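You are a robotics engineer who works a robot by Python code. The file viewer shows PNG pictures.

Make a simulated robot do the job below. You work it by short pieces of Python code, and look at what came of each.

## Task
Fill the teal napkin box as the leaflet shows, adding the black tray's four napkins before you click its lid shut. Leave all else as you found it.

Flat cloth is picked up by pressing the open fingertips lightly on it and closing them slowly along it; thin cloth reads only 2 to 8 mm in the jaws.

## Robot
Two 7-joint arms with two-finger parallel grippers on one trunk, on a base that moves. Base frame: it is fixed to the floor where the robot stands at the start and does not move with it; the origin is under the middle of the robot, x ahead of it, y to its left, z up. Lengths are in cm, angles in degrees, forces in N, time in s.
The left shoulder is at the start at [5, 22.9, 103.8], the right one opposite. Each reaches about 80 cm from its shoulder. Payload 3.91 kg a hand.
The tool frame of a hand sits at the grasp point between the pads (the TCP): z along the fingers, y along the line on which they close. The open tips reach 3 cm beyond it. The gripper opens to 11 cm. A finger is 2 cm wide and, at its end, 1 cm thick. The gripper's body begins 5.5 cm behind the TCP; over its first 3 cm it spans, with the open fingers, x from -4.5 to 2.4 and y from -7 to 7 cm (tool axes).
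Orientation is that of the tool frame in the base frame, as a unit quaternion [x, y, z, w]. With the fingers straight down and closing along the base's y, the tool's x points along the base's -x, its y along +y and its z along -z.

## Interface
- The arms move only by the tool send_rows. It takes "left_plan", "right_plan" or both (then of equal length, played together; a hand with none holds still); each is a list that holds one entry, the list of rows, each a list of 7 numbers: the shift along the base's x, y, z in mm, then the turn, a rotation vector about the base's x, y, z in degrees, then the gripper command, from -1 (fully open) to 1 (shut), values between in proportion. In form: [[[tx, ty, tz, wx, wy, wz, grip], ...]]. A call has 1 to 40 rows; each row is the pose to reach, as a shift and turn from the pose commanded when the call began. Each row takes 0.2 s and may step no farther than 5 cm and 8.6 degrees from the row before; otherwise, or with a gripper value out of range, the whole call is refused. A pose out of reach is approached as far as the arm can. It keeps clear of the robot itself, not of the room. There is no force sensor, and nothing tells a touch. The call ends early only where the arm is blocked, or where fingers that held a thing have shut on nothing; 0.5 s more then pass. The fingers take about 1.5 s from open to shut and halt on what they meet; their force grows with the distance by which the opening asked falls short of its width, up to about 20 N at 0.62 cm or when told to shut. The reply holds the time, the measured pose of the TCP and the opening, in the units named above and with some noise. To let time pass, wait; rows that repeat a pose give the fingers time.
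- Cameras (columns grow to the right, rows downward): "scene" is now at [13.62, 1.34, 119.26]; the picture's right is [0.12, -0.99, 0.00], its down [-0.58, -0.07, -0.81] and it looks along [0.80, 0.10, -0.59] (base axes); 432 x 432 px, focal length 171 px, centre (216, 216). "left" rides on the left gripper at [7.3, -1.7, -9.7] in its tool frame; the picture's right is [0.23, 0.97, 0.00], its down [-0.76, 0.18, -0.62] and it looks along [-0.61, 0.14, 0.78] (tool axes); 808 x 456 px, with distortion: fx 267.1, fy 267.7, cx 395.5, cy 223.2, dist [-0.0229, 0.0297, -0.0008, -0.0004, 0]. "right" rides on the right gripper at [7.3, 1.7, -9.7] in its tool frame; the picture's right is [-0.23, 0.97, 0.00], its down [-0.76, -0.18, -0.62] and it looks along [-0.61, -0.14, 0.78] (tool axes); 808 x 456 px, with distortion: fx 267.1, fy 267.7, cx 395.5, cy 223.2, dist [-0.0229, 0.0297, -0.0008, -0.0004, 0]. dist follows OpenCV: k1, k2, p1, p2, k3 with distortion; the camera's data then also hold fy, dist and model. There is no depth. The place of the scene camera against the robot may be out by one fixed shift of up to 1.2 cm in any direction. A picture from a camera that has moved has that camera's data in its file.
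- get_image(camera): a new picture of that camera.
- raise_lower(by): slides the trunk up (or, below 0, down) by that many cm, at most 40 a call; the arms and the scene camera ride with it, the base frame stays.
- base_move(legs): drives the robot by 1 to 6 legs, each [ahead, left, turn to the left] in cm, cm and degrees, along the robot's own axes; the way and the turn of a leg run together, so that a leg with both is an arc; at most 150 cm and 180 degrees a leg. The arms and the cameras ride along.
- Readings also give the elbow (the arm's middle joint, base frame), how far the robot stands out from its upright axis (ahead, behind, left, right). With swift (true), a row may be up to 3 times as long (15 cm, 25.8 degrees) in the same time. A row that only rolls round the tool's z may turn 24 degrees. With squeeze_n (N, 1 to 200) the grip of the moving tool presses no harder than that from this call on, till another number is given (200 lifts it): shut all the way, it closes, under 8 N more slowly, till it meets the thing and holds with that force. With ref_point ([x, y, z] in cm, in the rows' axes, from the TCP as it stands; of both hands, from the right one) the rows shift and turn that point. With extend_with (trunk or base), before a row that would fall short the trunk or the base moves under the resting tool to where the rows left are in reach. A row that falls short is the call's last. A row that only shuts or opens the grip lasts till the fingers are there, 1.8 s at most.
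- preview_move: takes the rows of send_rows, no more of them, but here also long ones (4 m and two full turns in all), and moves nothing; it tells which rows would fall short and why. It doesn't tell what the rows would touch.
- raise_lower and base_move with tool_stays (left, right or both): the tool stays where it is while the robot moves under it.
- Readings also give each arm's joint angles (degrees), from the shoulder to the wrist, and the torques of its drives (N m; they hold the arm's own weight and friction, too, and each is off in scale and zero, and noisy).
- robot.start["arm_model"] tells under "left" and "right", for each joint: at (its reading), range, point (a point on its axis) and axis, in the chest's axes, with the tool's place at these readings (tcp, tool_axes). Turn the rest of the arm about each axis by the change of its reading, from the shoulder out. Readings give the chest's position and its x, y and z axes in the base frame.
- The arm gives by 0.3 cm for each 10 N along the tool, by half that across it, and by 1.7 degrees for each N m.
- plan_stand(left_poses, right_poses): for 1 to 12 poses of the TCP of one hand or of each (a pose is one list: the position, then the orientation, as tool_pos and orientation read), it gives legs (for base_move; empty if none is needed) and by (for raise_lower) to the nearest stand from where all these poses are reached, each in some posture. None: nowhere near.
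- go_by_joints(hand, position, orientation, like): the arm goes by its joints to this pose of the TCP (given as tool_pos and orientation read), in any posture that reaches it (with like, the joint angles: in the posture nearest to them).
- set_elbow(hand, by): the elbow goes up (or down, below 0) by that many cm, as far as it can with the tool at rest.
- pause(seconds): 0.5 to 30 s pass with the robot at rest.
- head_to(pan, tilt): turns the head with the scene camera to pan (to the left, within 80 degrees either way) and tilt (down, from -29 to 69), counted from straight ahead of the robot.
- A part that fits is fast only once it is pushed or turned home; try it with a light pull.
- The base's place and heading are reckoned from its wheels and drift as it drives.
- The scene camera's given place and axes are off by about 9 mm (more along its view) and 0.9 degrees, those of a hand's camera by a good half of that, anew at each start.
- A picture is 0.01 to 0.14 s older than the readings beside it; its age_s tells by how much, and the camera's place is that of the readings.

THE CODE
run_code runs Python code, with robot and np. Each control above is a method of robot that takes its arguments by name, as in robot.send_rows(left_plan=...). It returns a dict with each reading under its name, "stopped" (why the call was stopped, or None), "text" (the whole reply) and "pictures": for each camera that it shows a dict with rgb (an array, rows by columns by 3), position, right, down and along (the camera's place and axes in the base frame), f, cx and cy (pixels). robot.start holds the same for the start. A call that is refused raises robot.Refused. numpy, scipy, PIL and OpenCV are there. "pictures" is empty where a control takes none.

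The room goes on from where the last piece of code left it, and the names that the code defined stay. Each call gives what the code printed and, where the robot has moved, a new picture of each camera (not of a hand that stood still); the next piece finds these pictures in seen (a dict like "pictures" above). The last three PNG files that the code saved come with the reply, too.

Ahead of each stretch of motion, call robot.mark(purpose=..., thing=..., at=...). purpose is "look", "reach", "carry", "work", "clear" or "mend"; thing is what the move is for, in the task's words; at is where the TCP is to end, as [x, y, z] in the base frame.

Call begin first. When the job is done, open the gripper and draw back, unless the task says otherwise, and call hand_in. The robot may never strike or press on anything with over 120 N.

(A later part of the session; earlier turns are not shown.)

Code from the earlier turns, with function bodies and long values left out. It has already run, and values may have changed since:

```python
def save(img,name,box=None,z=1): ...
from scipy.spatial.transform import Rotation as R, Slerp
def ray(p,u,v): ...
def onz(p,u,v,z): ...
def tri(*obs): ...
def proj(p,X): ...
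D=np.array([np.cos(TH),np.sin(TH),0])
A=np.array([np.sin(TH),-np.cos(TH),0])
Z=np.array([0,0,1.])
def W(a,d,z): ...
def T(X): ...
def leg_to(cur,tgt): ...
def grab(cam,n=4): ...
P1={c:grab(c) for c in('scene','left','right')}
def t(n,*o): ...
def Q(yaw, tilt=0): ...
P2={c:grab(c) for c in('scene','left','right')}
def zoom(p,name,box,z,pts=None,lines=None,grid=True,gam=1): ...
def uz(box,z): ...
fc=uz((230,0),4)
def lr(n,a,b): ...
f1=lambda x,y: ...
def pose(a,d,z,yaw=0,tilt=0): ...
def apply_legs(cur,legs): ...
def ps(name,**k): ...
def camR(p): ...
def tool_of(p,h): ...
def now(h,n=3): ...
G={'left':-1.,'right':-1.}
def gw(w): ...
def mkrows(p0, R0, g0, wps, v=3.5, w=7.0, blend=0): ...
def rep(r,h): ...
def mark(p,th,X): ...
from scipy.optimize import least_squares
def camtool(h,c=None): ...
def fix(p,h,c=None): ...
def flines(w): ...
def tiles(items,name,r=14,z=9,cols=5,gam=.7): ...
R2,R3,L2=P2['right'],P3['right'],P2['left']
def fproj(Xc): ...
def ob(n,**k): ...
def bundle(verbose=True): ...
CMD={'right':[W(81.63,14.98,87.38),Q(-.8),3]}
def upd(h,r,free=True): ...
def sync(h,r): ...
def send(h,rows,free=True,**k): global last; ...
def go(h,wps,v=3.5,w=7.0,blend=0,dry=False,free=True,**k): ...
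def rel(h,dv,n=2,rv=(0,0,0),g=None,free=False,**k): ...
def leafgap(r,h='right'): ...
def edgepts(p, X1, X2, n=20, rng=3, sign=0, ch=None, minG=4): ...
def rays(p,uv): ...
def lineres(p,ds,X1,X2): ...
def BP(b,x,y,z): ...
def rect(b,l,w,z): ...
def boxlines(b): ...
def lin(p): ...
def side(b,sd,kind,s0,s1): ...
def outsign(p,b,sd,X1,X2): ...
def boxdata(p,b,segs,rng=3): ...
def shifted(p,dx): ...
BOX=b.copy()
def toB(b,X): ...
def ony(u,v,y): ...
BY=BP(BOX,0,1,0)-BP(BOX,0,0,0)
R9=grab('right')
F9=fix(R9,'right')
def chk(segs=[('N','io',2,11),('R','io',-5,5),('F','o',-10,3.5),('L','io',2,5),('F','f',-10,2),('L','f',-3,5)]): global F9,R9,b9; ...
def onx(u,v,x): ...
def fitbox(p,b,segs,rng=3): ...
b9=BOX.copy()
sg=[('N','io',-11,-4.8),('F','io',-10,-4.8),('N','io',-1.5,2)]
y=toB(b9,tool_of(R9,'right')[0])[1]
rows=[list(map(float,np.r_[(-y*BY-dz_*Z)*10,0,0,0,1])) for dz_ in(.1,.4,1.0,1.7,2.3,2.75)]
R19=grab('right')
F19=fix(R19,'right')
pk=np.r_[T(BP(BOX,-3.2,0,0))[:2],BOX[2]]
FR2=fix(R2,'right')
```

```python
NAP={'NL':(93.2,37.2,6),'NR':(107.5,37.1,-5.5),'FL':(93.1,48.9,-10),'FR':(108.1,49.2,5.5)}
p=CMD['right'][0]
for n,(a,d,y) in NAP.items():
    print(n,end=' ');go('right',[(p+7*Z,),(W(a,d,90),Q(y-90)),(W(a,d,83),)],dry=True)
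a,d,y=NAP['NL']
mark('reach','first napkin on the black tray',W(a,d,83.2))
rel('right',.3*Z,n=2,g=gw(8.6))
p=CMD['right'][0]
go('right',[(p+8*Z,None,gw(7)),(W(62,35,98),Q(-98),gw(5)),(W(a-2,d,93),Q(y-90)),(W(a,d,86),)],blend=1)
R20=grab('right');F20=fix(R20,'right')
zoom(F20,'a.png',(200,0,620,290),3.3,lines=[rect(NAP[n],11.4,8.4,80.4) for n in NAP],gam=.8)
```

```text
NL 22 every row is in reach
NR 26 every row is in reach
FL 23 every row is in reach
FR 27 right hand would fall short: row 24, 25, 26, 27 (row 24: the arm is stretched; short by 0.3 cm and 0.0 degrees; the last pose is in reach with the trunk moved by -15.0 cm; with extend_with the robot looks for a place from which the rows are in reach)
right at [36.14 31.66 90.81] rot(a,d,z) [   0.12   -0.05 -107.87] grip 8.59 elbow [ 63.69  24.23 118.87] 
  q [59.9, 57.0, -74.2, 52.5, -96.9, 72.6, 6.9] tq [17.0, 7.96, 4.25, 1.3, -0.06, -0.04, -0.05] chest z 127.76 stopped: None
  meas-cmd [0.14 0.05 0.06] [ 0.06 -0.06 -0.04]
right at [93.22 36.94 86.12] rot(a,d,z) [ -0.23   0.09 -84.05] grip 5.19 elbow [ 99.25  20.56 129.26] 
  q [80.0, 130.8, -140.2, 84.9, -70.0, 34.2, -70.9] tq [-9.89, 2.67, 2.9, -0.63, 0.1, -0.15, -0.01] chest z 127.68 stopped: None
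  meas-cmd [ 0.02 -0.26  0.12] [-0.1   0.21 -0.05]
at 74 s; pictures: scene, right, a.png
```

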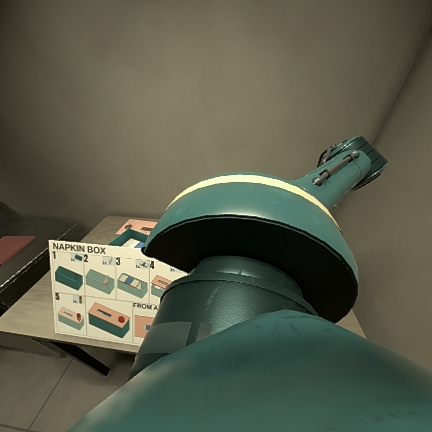

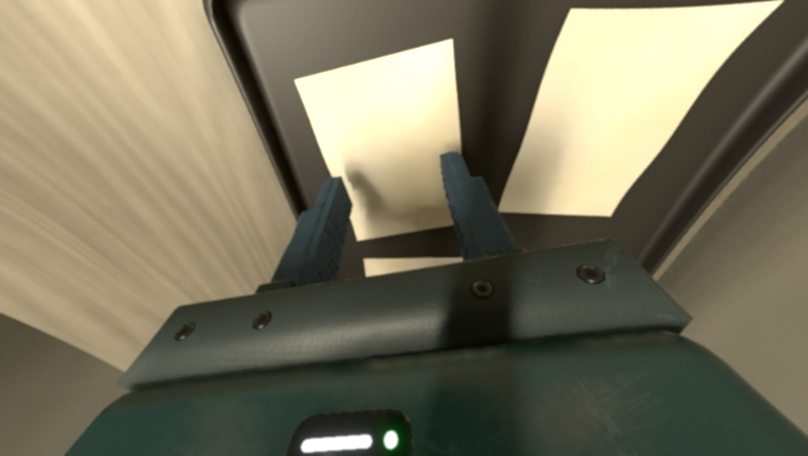

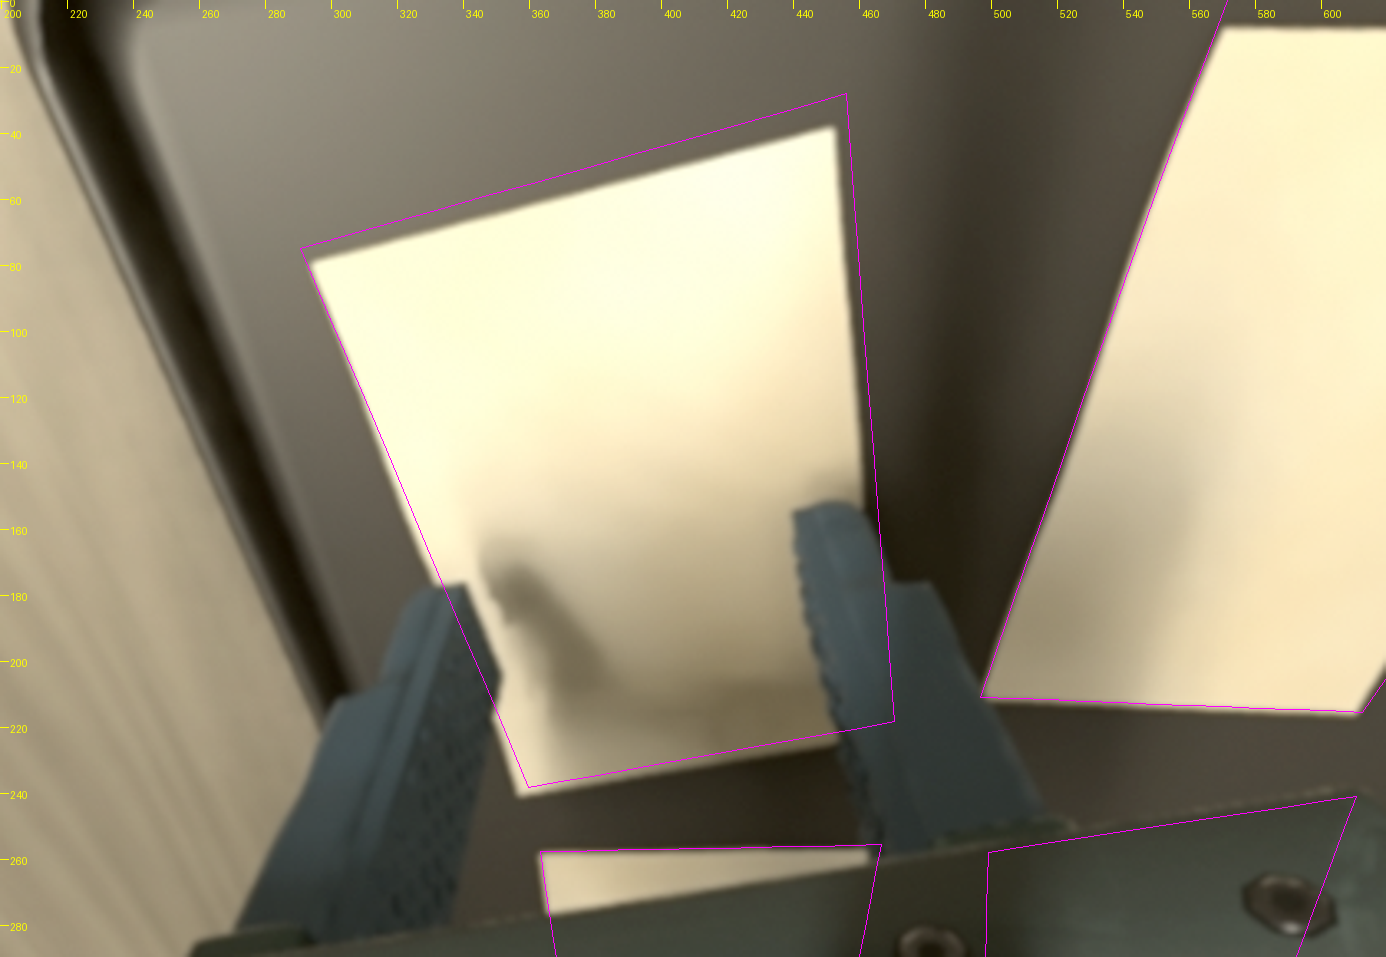

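```python
def fk(q,h='right'):
    m=robot.start['arm_model'][h]; pts=np.array(m['point']+[m['tcp']],float); ax=np.array(m['axis'],float)
    for i in range(7):
        Rr_=R.from_rotvec(ax[i]*np.radians(q[i]-m['at'][i])); pts[i+1:]=pts[i]+Rr_.apply(pts[i+1:]-pts[i])
        if i<6: ax[i+1:]=Rr_.apply(ax[i+1:])
    return pts,ax
def greg(q):
    pts,ax=fk(q); C=[(pts[2],2),(pts[3],3),(pts[4],4),(pts[5],5),(pts[7],7)]
    return np.array([[ax[j]@np.cross((c-pts[j])/100,Z) if j<k else 0 for c,k in C] for j in range(7)])
FREE=[([86.9,49,-59.7,119.4,-77.3,115.2,-107.3],[14.7,.6,4.7,-.25,-.01,-.07,-.05]),([65.2,57.1,-86.7,125.3,-111.1,83.6,-110.7],[12.23,3.88,4.54,2.71,-.02,-.13,-.04]),([56.2,53.3,-93.8,115.6,-122.9,72.1,-110.3],[11.94,3.27,4.1,3.1,-.06,-.13,0]),([74.9,17,-80.5,59,-105,86.9,-88.2],[23.34,.67,4.7,2.26,-.12,-.17,-.02]),([65.5,10.2,-84,43.3,-108.1,73.6,-94.9],[23.14,0,3.58,2.27,.02,-.03,-.03]),([78,30.7,-75.4,59.3,-103.2,91.6,-36],[23.09,1.43,4.51,1.86,-.08,-.1,-.1]),([60,98,-73.2,89.2,-85.8,77.1,-20],[6.13,9.17,5.58,-.1,-.02,-.05,-.04]),([47.2,82.1,-84.2,49.7,-68.4,59.2,-49.6],[7.4,15.32,3.32,-1.02,-.14,-.17,-.03]),([43.5,77.1,-84.5,42.9,-64.6,56.6,-53.3],[8,15.77,2.58,-1.26,-.08,-.15,-.03]),([59.9,57,-74.2,52.5,-96.9,72.6,6.9],[17,7.96,4.25,1.3,-.06,-.04,-.05]),(last['right_joint angles'],last['right_joint torques'])]
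def gfit():
    global GM
    M=np.vstack([np.c_[greg(q),np.eye(7)] for q,_ in FREE]); y=np.concatenate([t_ for _,t_ in FREE]); GM=np.linalg.lstsq(M,y,rcond=None)[0]
    return (M@GM-y).reshape(-1,7).std(0)
print(gfit(),GM)
def force(r=None):
    r=r or last; q=r['right_joint angles']; pts,ax=fk(q); e=np.array(r['right_joint torques'])-np.c_[greg(q),np.eye(7)]@GM
    J=np.array([np.r_[np.cross(ax[j],(pts[7]-pts[j])/100),ax[j]] for j in range(7)]); wt=1/np.array([.4,.4,.2,.15,.06,.06,.05])
    x=np.linalg.lstsq(np.vstack([J*wt[:,None],np.eye(6)*.02]),np.r_[-e*wt,np.zeros(6)],rcond=None)[0]; C=np.array(r['chest axes']); F=x[:3]@C; M=x[3:]@C
    F=np.array([F@A,F@D,F[2]]); print('  force on hand (a,d,z)',F,'moment',np.array([M@A,M@D,M[2]])); return F
force()
go('right',[(W(93.5,37.05,84.2),),(W(93.5,37.05,83.3),)],v=.8,free=False);force()
```

```text
[0.43 0.55 0.23 0.48 0.06 0.05 0.02] [126.45  24.64 -37.16  21.52  13.48   0.58  -0.11  -1.31   0.52  -0.04
  -0.11  -0.04]
  force on hand (a,d,z) [ 0.24  0.58 -2.03] moment [-0.07 -0.11  0.03]
right at [93.47 37.2  83.37] rot(a,d,z) [ -0.23   0.09 -84.05] grip 4.89 elbow [ 98.5   20.84 127.29] 
  q [86.2, 129.2, -146.2, 80.3, -69.5, 33.1, -72.6] tq [-8.26, 0.6, 2.11, -0.21, -0.03, -0.24, -0.01] chest z 127.69 stopped: None
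  meas-cmd [-0.03  0.15  0.07] [-0.09  0.18 -0.04]
  force on hand (a,d,z) [1.22 0.07 4.18] moment [-0.15  0.2   0.03]
at 76 s; pictures: scene, right
```

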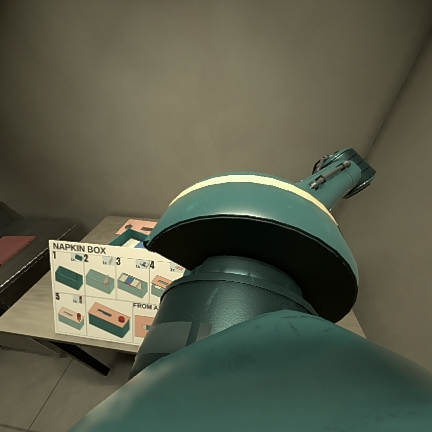

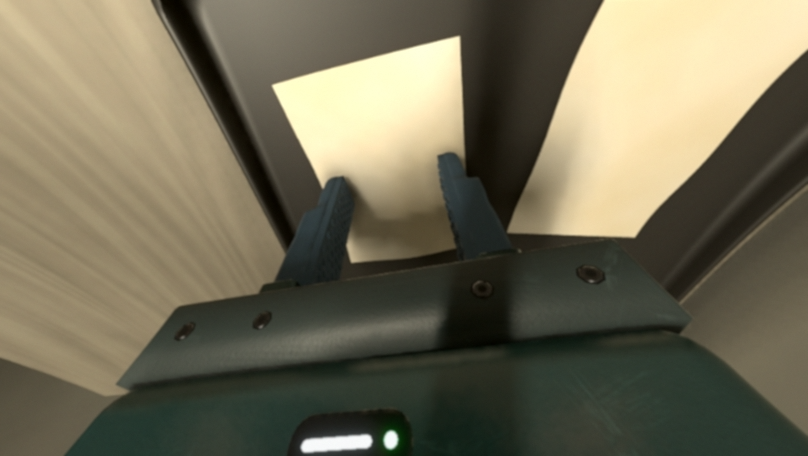

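```python
rel('right',(0,0,0),n=12,g=1);force()
R21=grab('right');zoom(R21,'a.png',(220,0,560,290),3.5,gam=.9)
```

```text
right at [93.39 37.05 83.56] rot(a,d,z) [  0.21   0.19 -84.19] grip 0.22 elbow [ 98.61  20.86 127.38] 
  q [85.6, 128.9, -146.3, 80.8, -69.9, 32.3, -71.6] tq [-8.62, 0.82, 2.44, -0.49, -0.03, -0.18, -0.08] chest z 127.68 stopped: None
  meas-cmd [-0.11  0.    0.26] [ 0.27 -0.03 -0.19]
  force on hand (a,d,z) [ 0.69 -0.59  1.73] moment [ 0.09  0.02 -0.04]
at 81 s; pictures: scene, right, a.png
```

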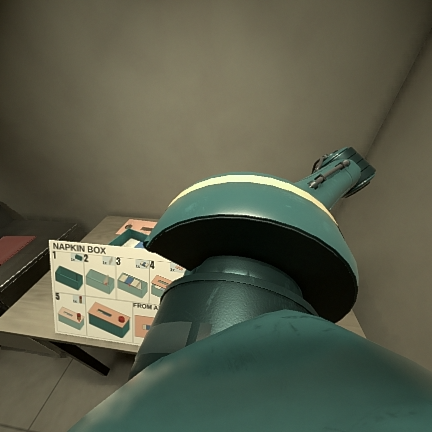

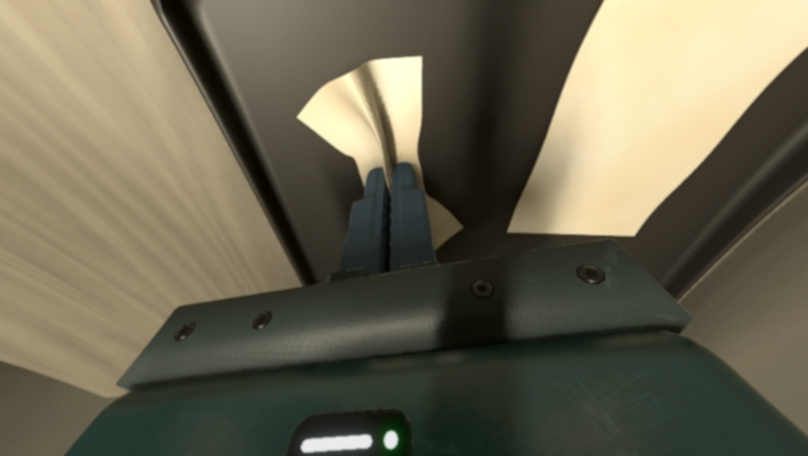

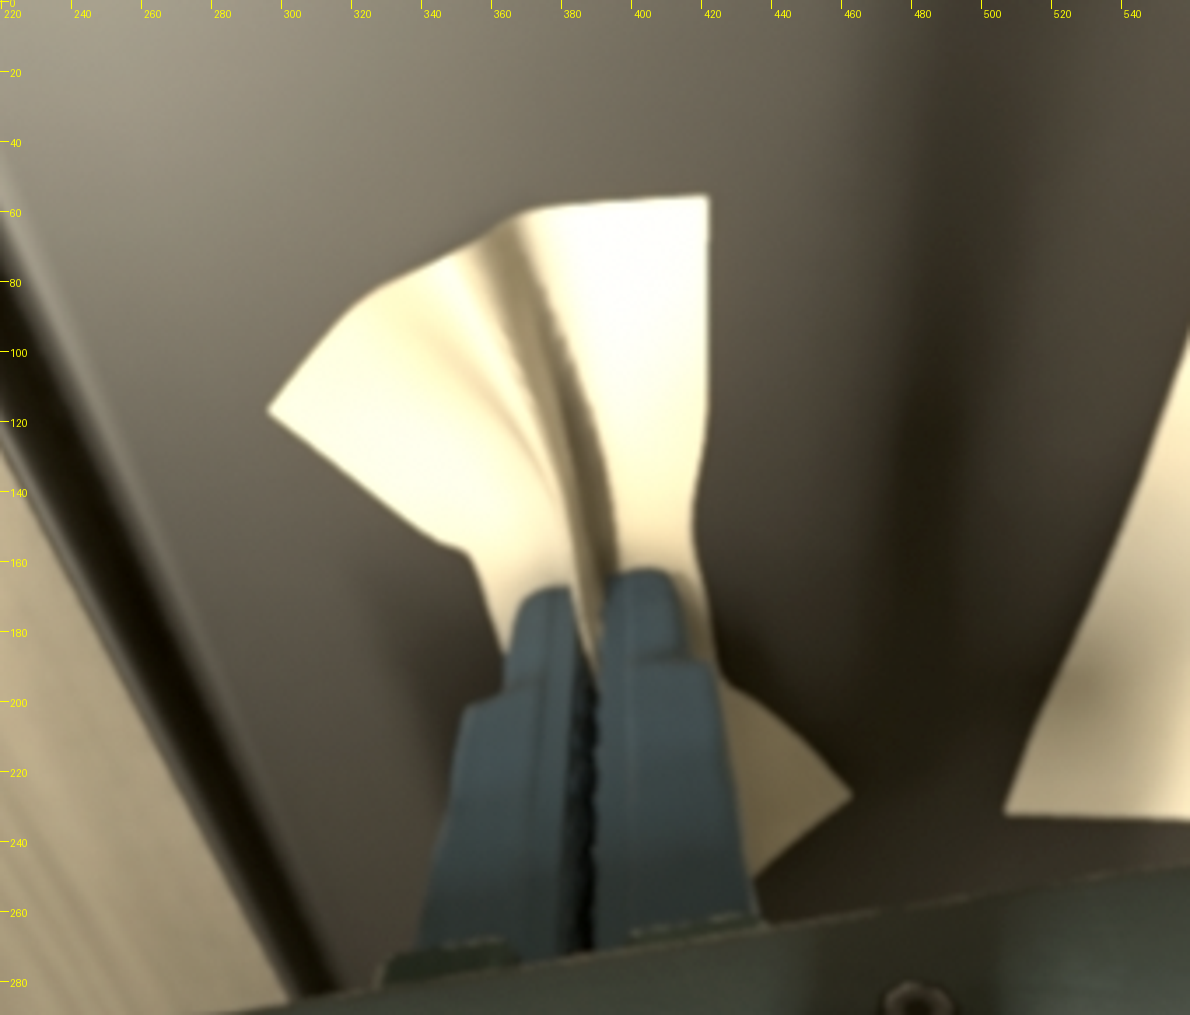

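```python
BOX[:2]=[39.17,30.78]
def carry_nap(name,zh=96):
    p=CMD['right'][0]; tgt=BP(BOX,-3.2,0,0); u=tgt-p; u[2]=0; u/=np.linalg.norm(u)
    mark('carry',name,tgt+88.5*Z)
    go('right',[(p+5*Z,),(p+12*u+15*Z,),(tgt-4*u+99.5*Z,Q(BOX[2]-90)),(tgt+zh*Z,)],v=3.2,blend=1); leafgap(last); force()
carry_nap('first napkin')
R22=grab('right');zoom(R22,'a.png',(200,0,560,290),3.3,gam=.9)
```

```text
right at [36.1  31.66 95.7 ] rot(a,d,z) [  -0.42    0.03 -107.97] grip 0.22 elbow [ 65.25  25.32 120.07] 
  q [59.5, 60.3, -64.9, 59.1, -101.5, 80.6, 9.2] tq [15.13, 8.55, 4.48, 1.78, -0.08, -0.15, 0.02] chest z 127.77 stopped: None
  meas-cmd [-0.02 -0.1  -0.3 ] [-0.2   0.31 -0.12]
shoulder [ 77.69  -1.93 127.77] reach 55.0 axis gaps upper/fore 16.3 17.1
  force on hand (a,d,z) [-2.13  0.55  1.18] moment [-0.16 -0.42  0.06]
at 86 s; pictures: scene, right, a.png
```

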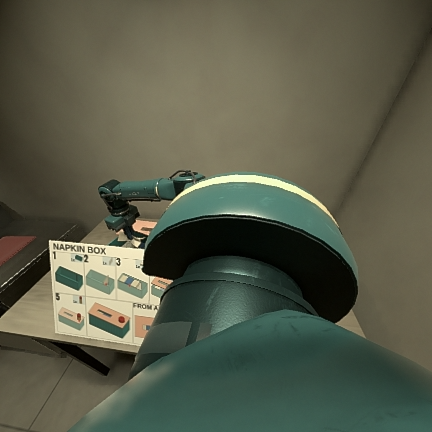

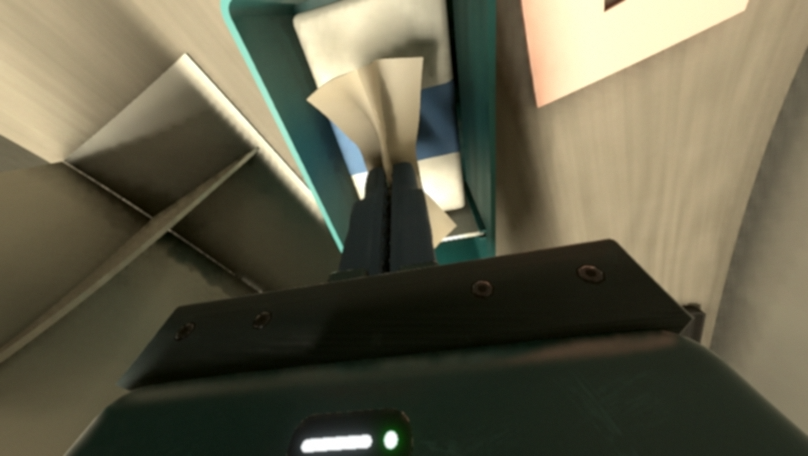

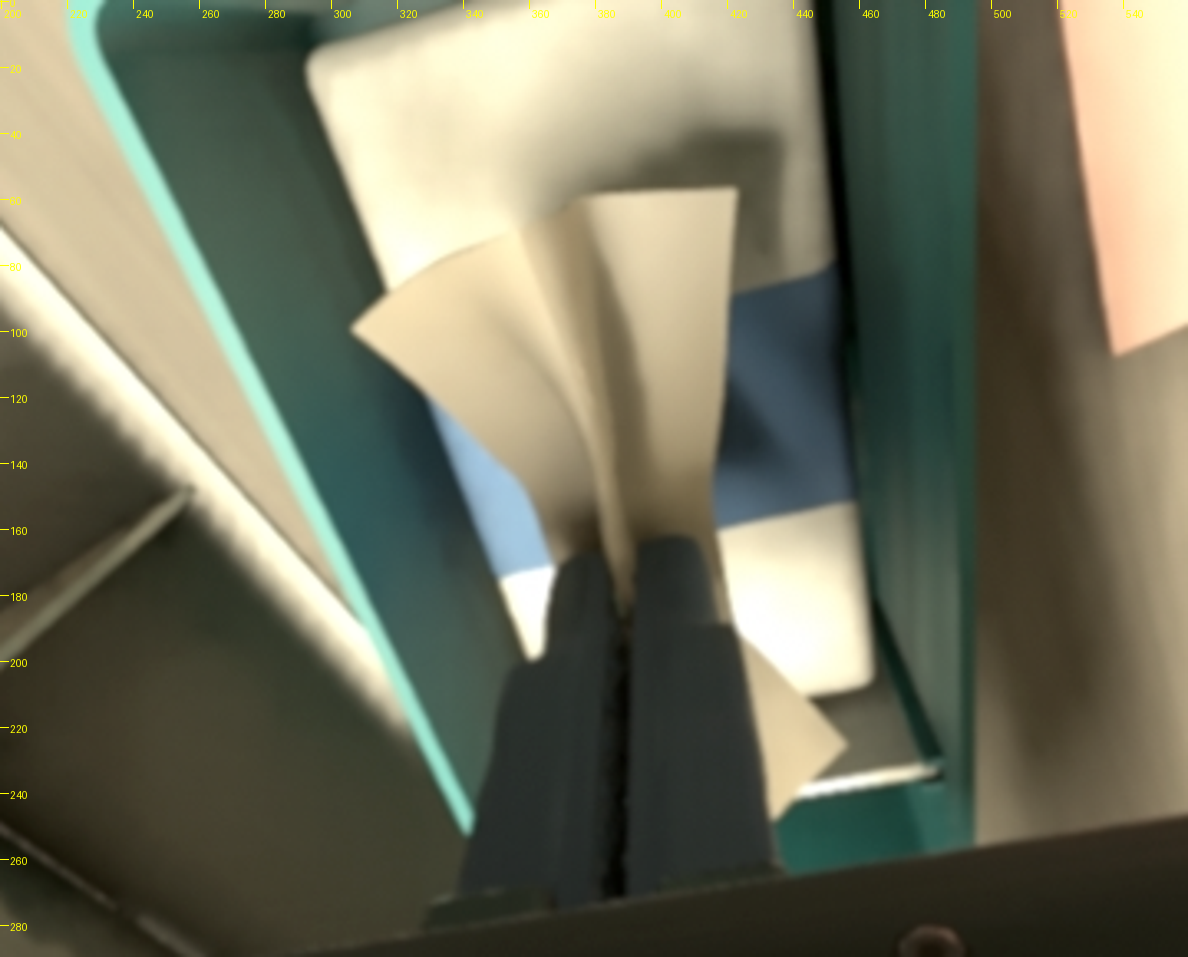

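```python
go('right',[(BP(BOX,-3.2,0,88.5),Q(BOX[2]-90))],v=2,free=False);force();leafgap(last)
mark('clear','first napkin',BP(BOX,-3.2,0,96))
rel('right',(0,0,0),n=4,g=gw(5.2));force()
R23=grab('right');zoom(R23,'a.png',(200,0,560,290),3.3,gam=.9)
```

```text
right at [36.11 31.72 88.61] rot(a,d,z) [  -0.42    0.03 -107.97] grip 0.22 elbow [ 63.55  23.67 116.97] 
  q [54.2, 54.2, -65.9, 48.9, -101.4, 72.2, 4.8] tq [15.4, 9.68, 3.91, 1.85, -0.02, -0.17, 0.0] chest z 127.77 stopped: None
  meas-cmd [-0.02 -0.04  0.11] [-0.2   0.31 -0.12]
  force on hand (a,d,z) [-4.55  1.68 -0.25] moment [-0.32 -0.92  0.04]
shoulder [ 77.69  -1.94 127.77] reach 57.1 axis gaps upper/fore 13.2 13.4
right at [36.1  31.71 88.62] rot(a,d,z) [   0.07   -0.17 -107.97] grip 5.22 elbow [ 63.4   23.3  116.86] 
  q [54.5, 53.9, -66.1, 48.4, -101.6, 72.7, 4.7] tq [16.54, 8.66, 3.83, 1.48, -0.04, -0.11, -0.07] chest z 127.77 stopped: None
  meas-cmd [-0.02 -0.05  0.12] [-0.08 -0.14 -0.12]
  force on hand (a,d,z) [ 4.18 -2.59  2.17] moment [ 0.5   0.78 -0.03]
at 99 s; pictures: scene, right, a.png
```

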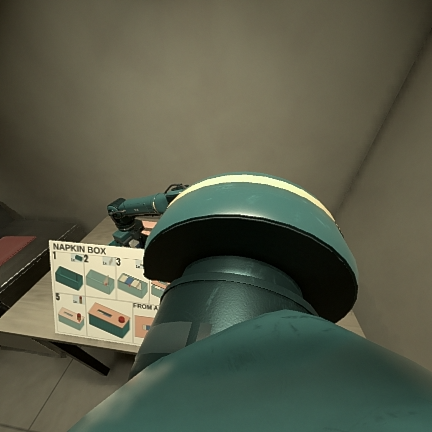

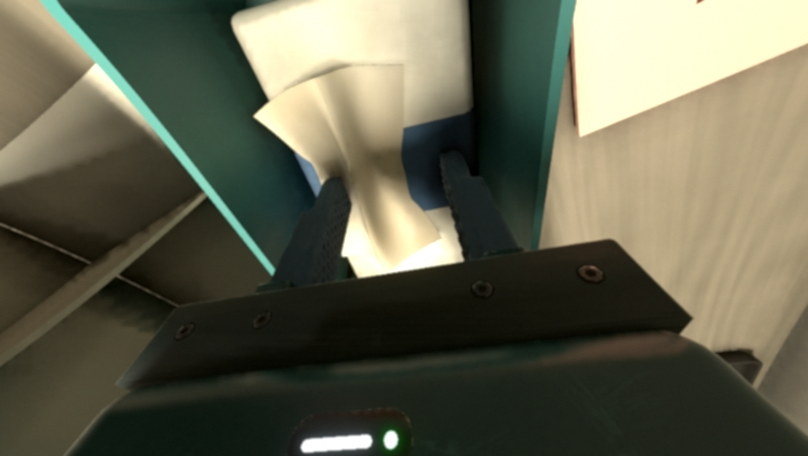

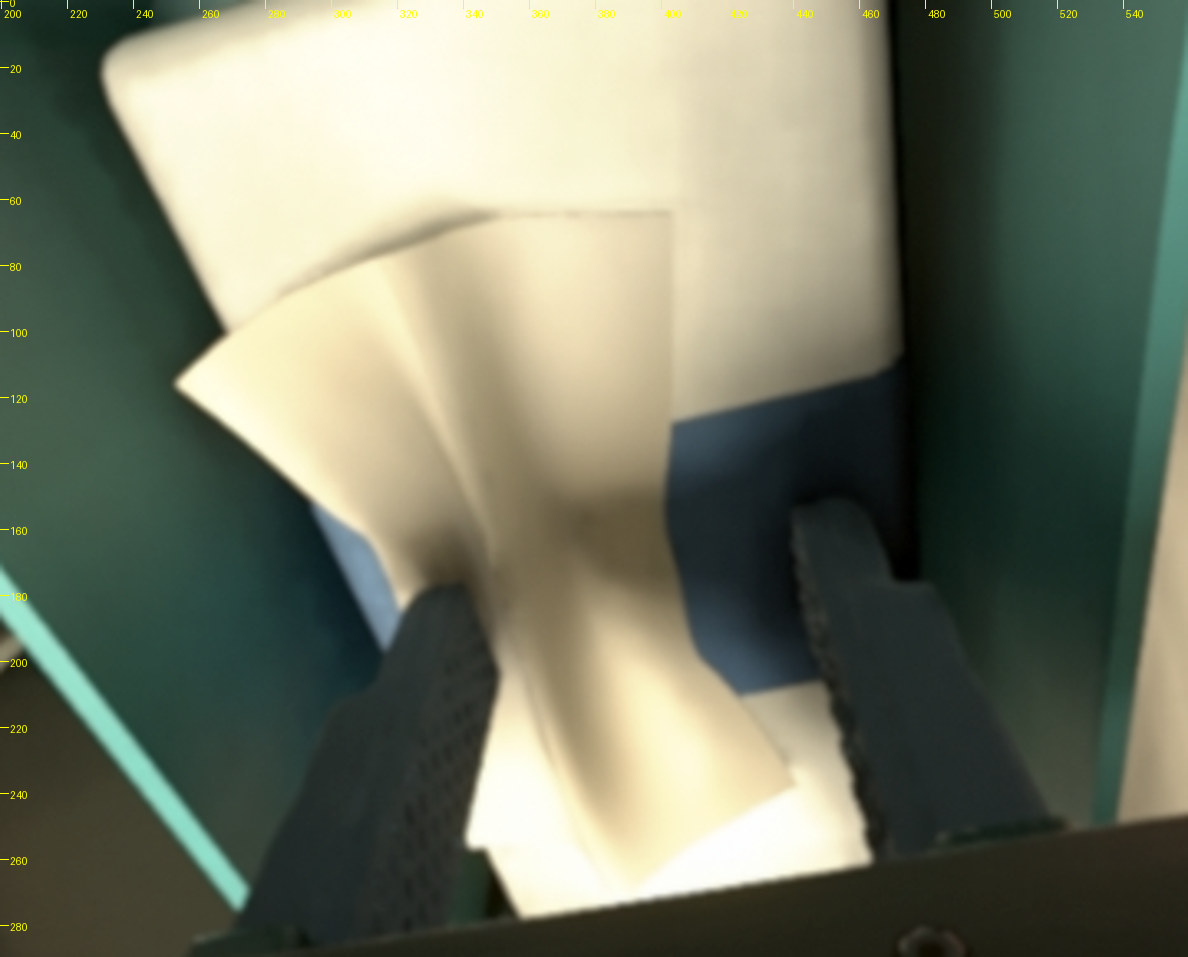

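```python
go('right',[(BP(BOX,-3.2,0,97),)],v=3)
R24=grab('right',1);zoom(R24,'a.png',(200,0,560,290),3.3,gam=.9)
```

```text
right at [36.31 31.79 96.99] rot(a,d,z) [   0.07   -0.17 -107.97] grip 5.22 elbow [ 65.27  25.46 120.86] 
  q [62.2, 61.4, -67.7, 60.0, -100.1, 81.7, 9.6] tq [16.27, 6.66, 4.51, 1.24, -0.01, -0.05, -0.11] chest z 127.74 stopped: None
  meas-cmd [ 0.19  0.03 -0.01] [-0.08 -0.14 -0.12]
at 100 s; pictures: scene, right, a.png
```

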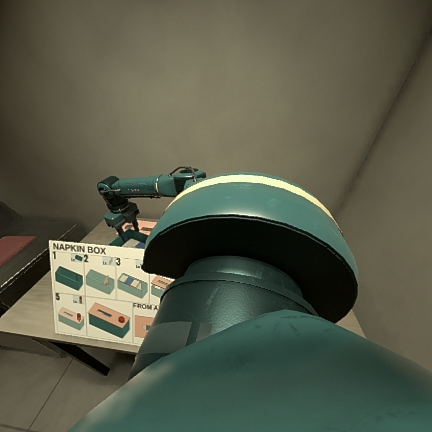

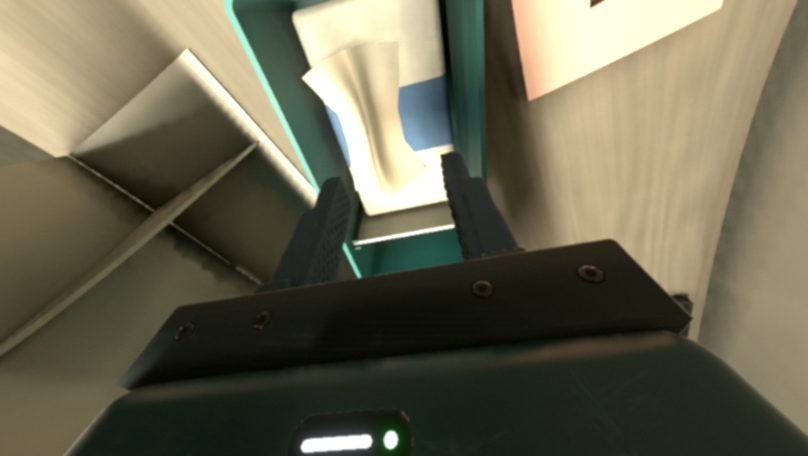

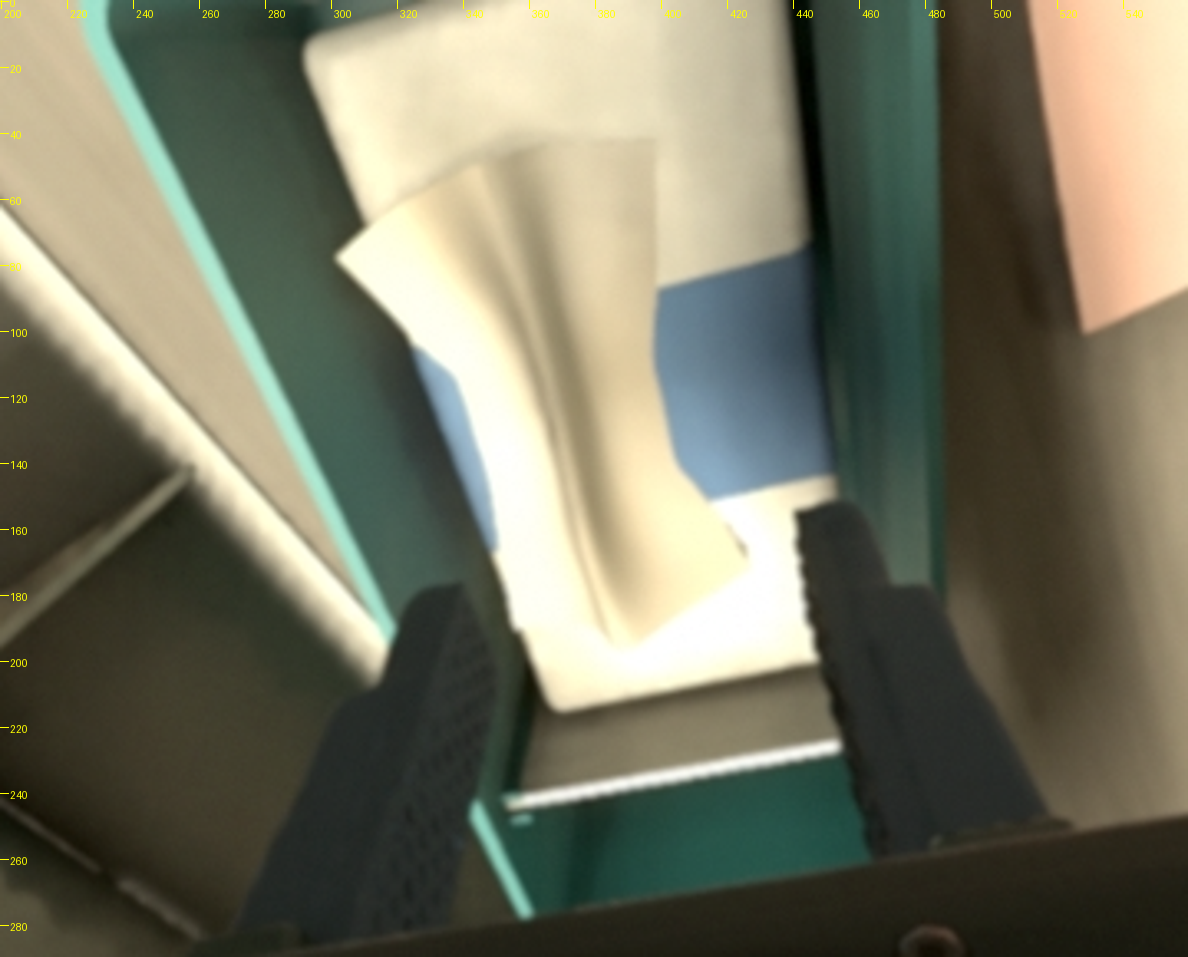

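```python
def reach_nap(a,d,y,name,zc=83.3,dry=False,**k):
    mark('reach',name,W(a,d,zc)); p=CMD['right'][0]
    u=W(a,d,0)-p; u[2]=0; u/=np.linalg.norm(u)
    rows=mkrows(p,CMD['right'][1],G['right'],[(p*[1,1,0]+20*u+98*Z,None,gw(4.7)),(W(a,d,92)-2*u,Q(y-90)),(W(a,d,zc+1.8),)],3.5,7,1)
    for dz in(.9,.55,.35): rows.append(list(rows[-1])); rows[-1][2]-=10*dz
    if dry: print(robot.preview_move(right_plan=[rows])['text']); return
    send('right',rows,free=False,**k); return force()
reach_nap(93.3,48.8,-10,'second napkin on the black tray',dry=True)
reach_nap(93.3,48.8,-10,'second napkin on the black tray')
```

```text
every row is in reach
right at [93.28 48.85 83.36] rot(a,d,z) [  0.1    0.24 -99.91] grip 4.61 elbow [ 93.51  23.09 117.6 ] 
  q [121.4, 124.6, -145.6, 39.0, -78.2, 58.5, -75.5] tq [-7.69, -8.86, 2.78, -0.27, -0.01, -0.03, -0.01] chest z 127.96 stopped: None
  meas-cmd [-0.02  0.05  0.06] [0.22 0.07 0.09]
  force on hand (a,d,z) [ 0.82 17.4  -8.6 ] moment [-3.22  0.11  0.03]
at 106 s; pictures: scene, right
```

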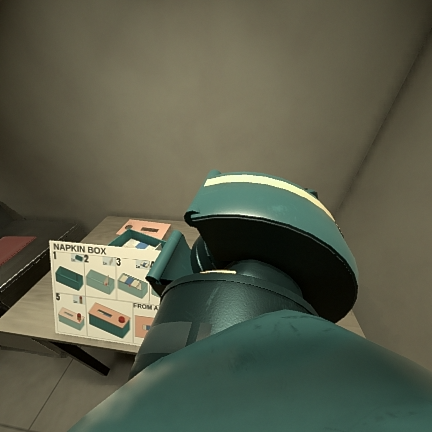

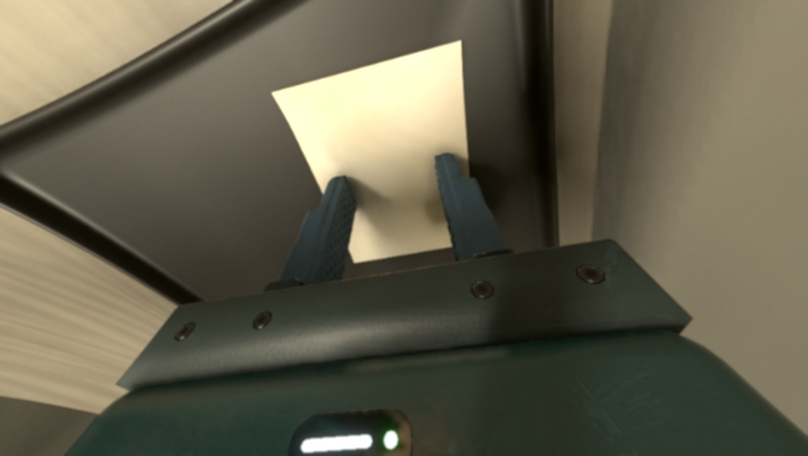

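```python
FREE+=[([62.2,61.4,-67.7,60,-100.1,81.7,9.6],[16.27,6.66,4.51,1.24,-.01,-.05,-.11]),([59.5,60.3,-64.9,59.1,-101.5,80.6,9.2],[15.13,8.55,4.48,1.78,-.08,-.15,.02]),([54.2,54.2,-65.9,48.9,-101.4,72.2,4.8],[15.4,9.68,3.91,1.85,-.02,-.17,0])]
def gfit():
    global GM
    Ms=np.array([greg(q) for q,_ in FREE]); y=np.array([t_ for _,t_ in FREE]); sg=np.array([.5,.6,.25,.3,.06,.06,.05])
    f=lambda x: np.r_[(((Ms@x[:5])*x[5:12]+x[12:]-y)/sg).ravel(),(x[:5]-10)/15,(x[5:12]-1)/.08,x[12:]/.7]
    GM=least_squares(f,np.r_[[10]*5,[1]*7,[0]*7]).x; print(GM,((Ms@GM[:5])*GM[5:12]+GM[12:]-y).std(0))
gfit()
def fz(q,tq):
    pts,ax=fk(q); e=(np.array(tq)-GM[12:])/GM[5:12]-greg(q)@GM[:5]; J=greg(q)[:,4]; wt=1/np.array([.5,.6,.25,.3,.2,.2,.2])**2
    return round(float(-(J*wt)@e/((J*wt)@J)),1),e
def force(r=None):
    r=r or last; f,e=fz(r['right_joint angles'],r['right_joint torques']); print('  press N',f,'resid',e); return f
print(fz([86.2,129.2,-146.2,80.3,-69.5,33.1,-72.6],[-8.26,.6,2.11,-.21,-.03,-.24,-.01]));force()
zoom(seen['right'],'a.png',(290,120,510,270),6)
```

```text
[20.11 23.66  1.99 10.05 10.7   1.13  1.08  0.88  0.87  1.    1.    1.
 -0.08  0.19 -0.63  0.69 -0.04 -0.11 -0.03] [0.53 0.55 0.13 0.2  0.06 0.05 0.03]
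(4.8, array([ 1.29, -0.7 , -0.56,  0.53,  0.01, -0.13,  0.02]))
  press N 1.8 resid [-0.11  1.62  0.02  0.25  0.03  0.09  0.02]
at 106 s; pictures: a.png
```

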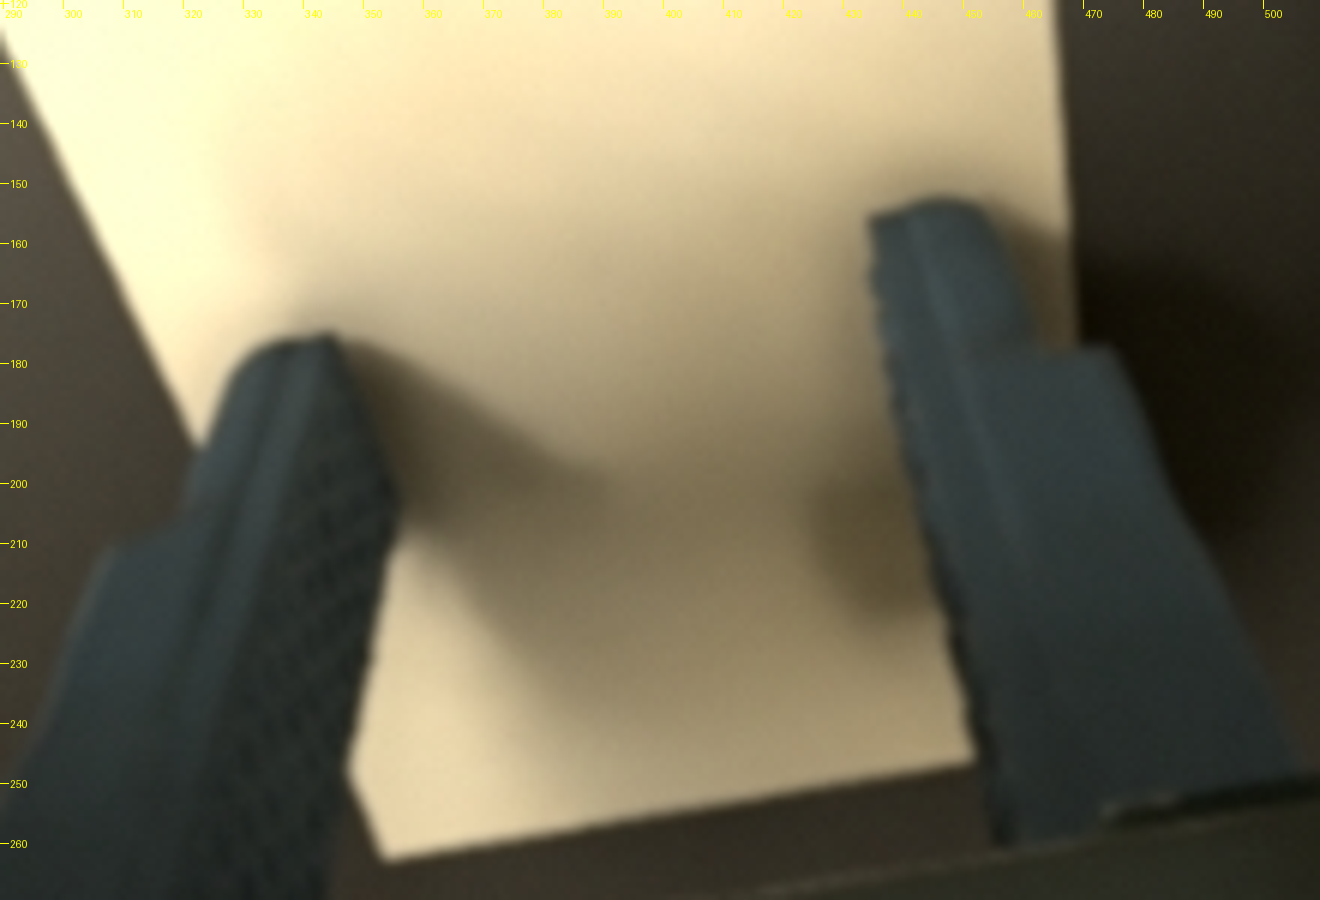

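```python
def pinch(dz=0):
    g0=G['right']; rows=[[0,0,-10.*dz,0,0,0,float(g0+(1-g0)*i/11)] for i in range(0 if dz else 1,12)]
    send('right',rows,free=False); force()
pinch(.1)
```

```text
right at [93.27 48.85 83.35] rot(a,d,z) [  0.22   0.19 -99.91] grip 0.25 elbow [ 93.72  23.1  117.88] 
  q [121.5, 124.5, -145.8, 38.9, -78.3, 58.5, -75.4] tq [-6.51, -8.8, 2.27, -0.38, 0.01, -0.1, -0.03] chest z 127.95 stopped: None
  meas-cmd [-0.03  0.05  0.15] [ 0.25 -0.04  0.09]
  press N 4.5 resid [ 0.91  1.71 -0.54  0.13  0.05  0.01  0.  ]
at 114 s; pictures: scene, right
```

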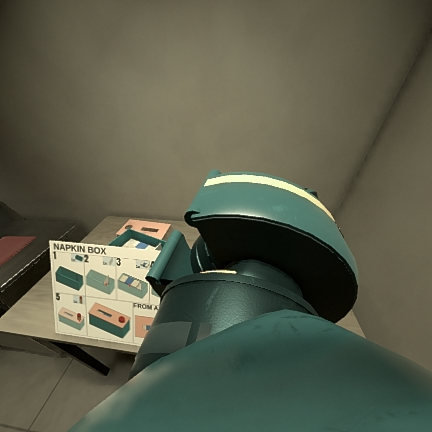

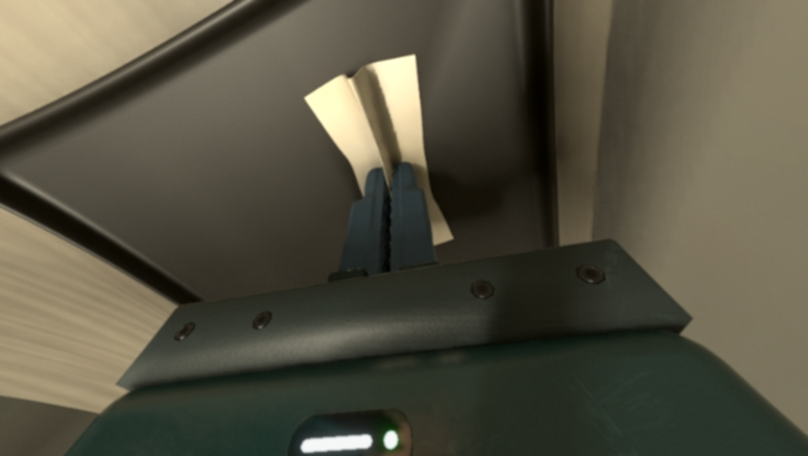

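```python
def carry_nap(name,x,y,zh,dry=False,**k):
    p=CMD['right'][0]; tgt=BP(BOX,x,y,0); u=tgt-p; u[2]=0; u/=np.linalg.norm(u)
    mark('carry',name,tgt+zh*Z)
    rows=mkrows(p,CMD['right'][1],G['right'],[(p+5*Z,),(p+12*u+15*Z,),(tgt-3*u+98.5*Z,Q(BOX[2]-90)),(tgt+95.5*Z,),(tgt+(zh+4)*Z,)],3.2,7,.8)
    for dz in(1.5,1.2,.8,.5): rows.append(list(rows[-1])); rows[-1][2]-=10*dz
    if dry: print(len(rows),robot.preview_move(right_plan=[rows])['text']); return
    send('right',rows,free=False,**k); leafgap(last); force()
carry_nap('second napkin',-3.4,1.3,88.45)
```

```text
right at [36.29 33.04 88.58] rot(a,d,z) [  -0.2     0.22 -107.61] grip 0.25 elbow [ 61.71  23.66 121.3 ] 
  q [71.6, 54.6, -103.7, 45.7, -77.0, 61.9, 1.7] tq [14.73, 4.23, 3.02, 0.23, 0.04, -0.19, 0.02] chest z 127.78 stopped: None
  meas-cmd [-0.04 -0.02  0.13] [0.05 0.25 0.24]
shoulder [ 77.84  -2.03 127.79] reach 57.9 axis gaps upper/fore 16.7 15.4
  press N 3.8 resid [-2.02 -0.76 -0.33  0.98  0.08 -0.07  0.05]
at 120 s; pictures: scene, right
```

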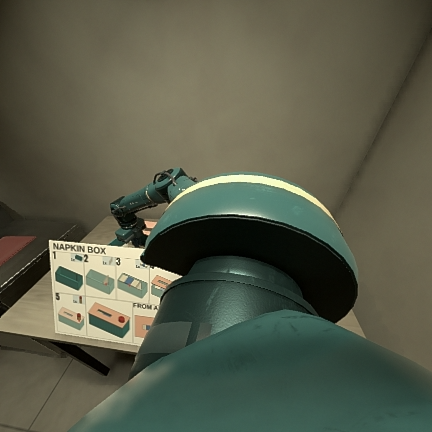

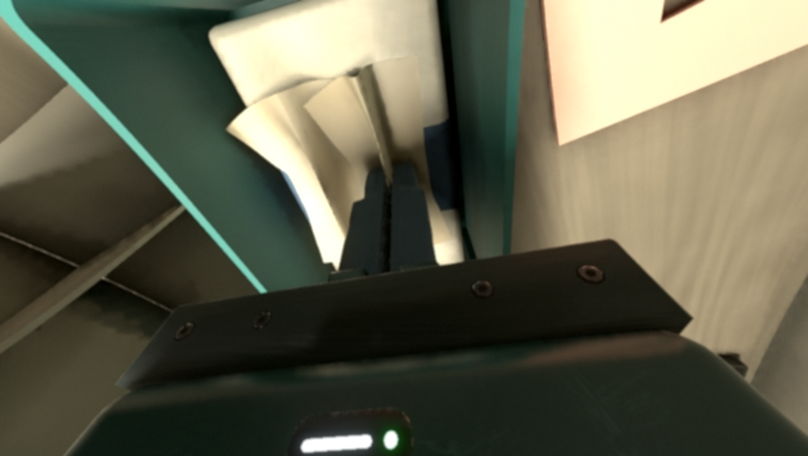

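```python
def release(name,w=4.):
    p=CMD['right'][0]; h=97-p[2]; mark('clear',name,p+h*Z); g=gw(w)
    rows=[[0,0,0,0,0,0,float(1+(g-1)*i/3)] for i in(1,2,3)]+[[0,0,float(10*h*f),0,0,0,gw(4.7)] for f in(.12,.4,.75,1)]
    send('right',rows)
release('second napkin')
zoom(grab('right',1),'a.png',(200,0,560,290),3.3,gam=1.3)
```

```text
right at [36.29 33.39 97.05] rot(a,d,z) [  -0.07    0.17 -107.71] grip 4.68 elbow [ 64.11  25.79 124.96] 
  q [82.7, 61.9, -103.1, 56.8, -82.1, 71.7, 6.7] tq [15.82, 1.6, 4.48, -0.38, 0.07, -0.04, -0.1] chest z 127.75 stopped: None
  meas-cmd [-0.04  0.33  0.05] [0.08 0.14 0.14]
at 122 s; pictures: scene, right, a.png
```

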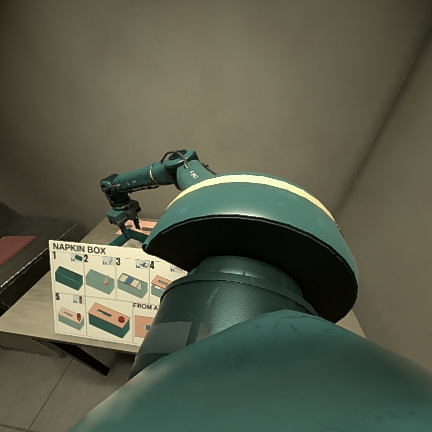

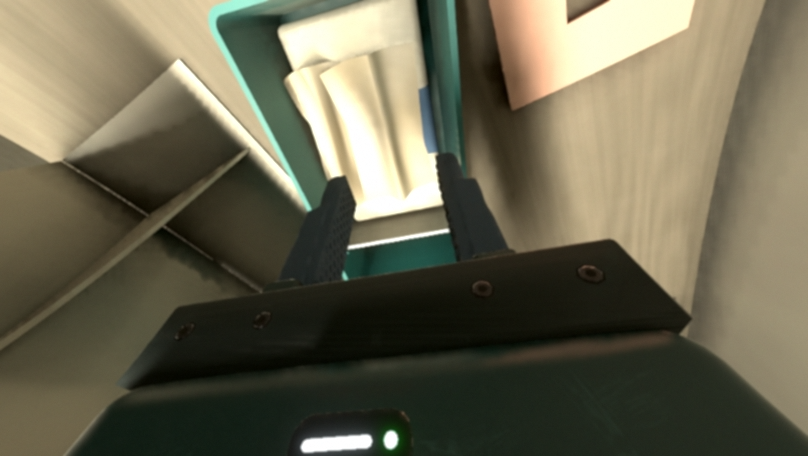

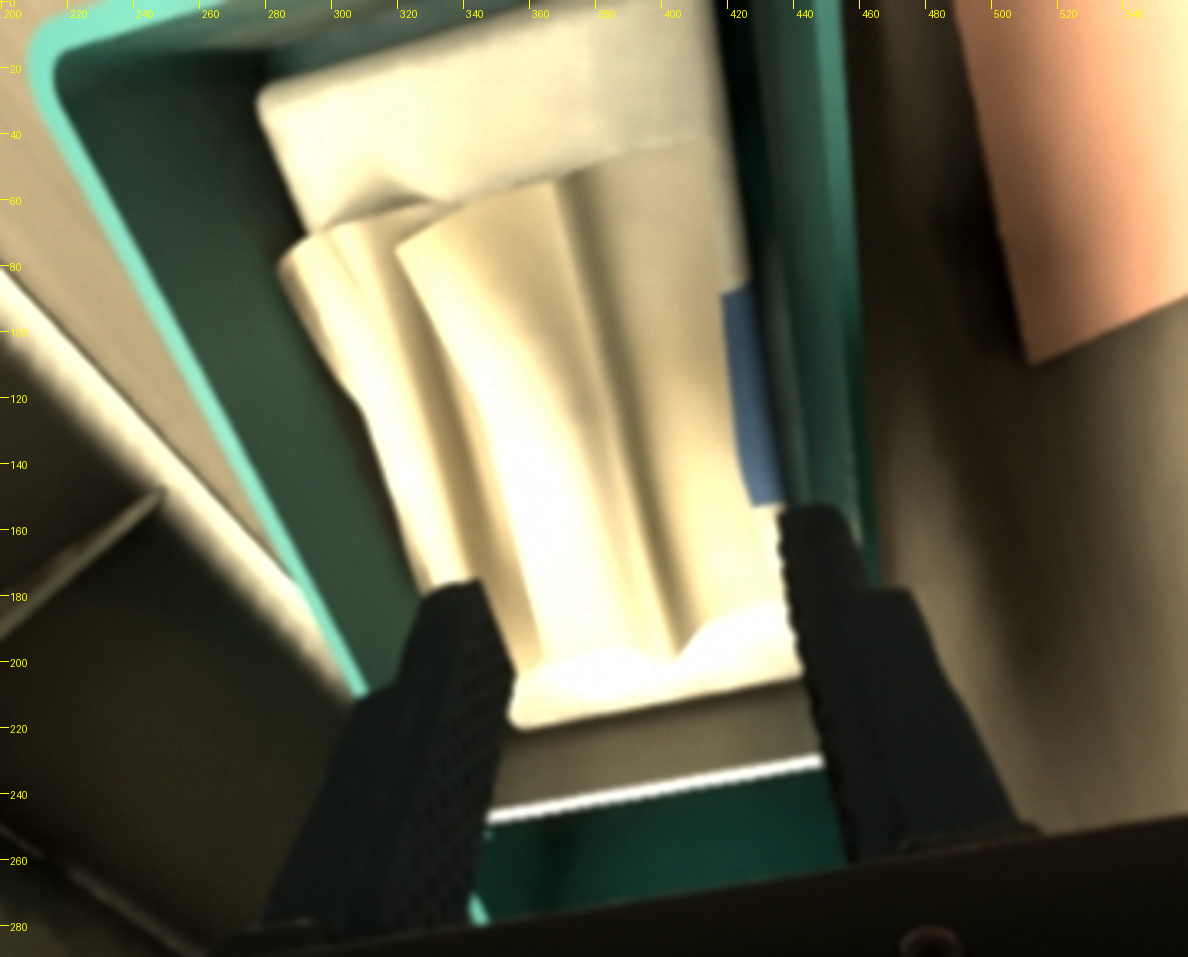

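```python
FREE.append((last['right_joint angles'],last['right_joint torques']));gfit()
reach_nap(107.6,37.0,-5.5,'third napkin on the black tray',dry=True)
reach_nap(107.6,37.0,-5.5,'third napkin on the black tray',zc=83.25)
```

```text
[20.4  23.98  2.11 11.82  8.78  1.13  1.08  0.88  0.88  1.    1.    1.
 -0.05  0.11 -0.62  0.67 -0.03 -0.11 -0.04] [0.53 0.55 0.13 0.2  0.06 0.05 0.04]
every row is in reach
right at [107.6   37.06  83.57] rot(a,d,z) [  0.    0.  -95.5] grip 4.68 elbow [103.26  15.42 122.73] 
  q [98.4, 143.6, -143.3, 58.0, -66.0, 46.2, -91.7] tq [-13.16, -2.08, 2.22, -0.32, -0.08, -0.11, -0.12] chest z 127.78 stopped: None
  meas-cmd [0.   0.06 0.32] [ 0. -0.  0.]
  press N 5.7 resid [ 1.52  0.15 -0.81  1.05 -0.05 -0.   -0.08]
at 128 s; pictures: scene, right
```

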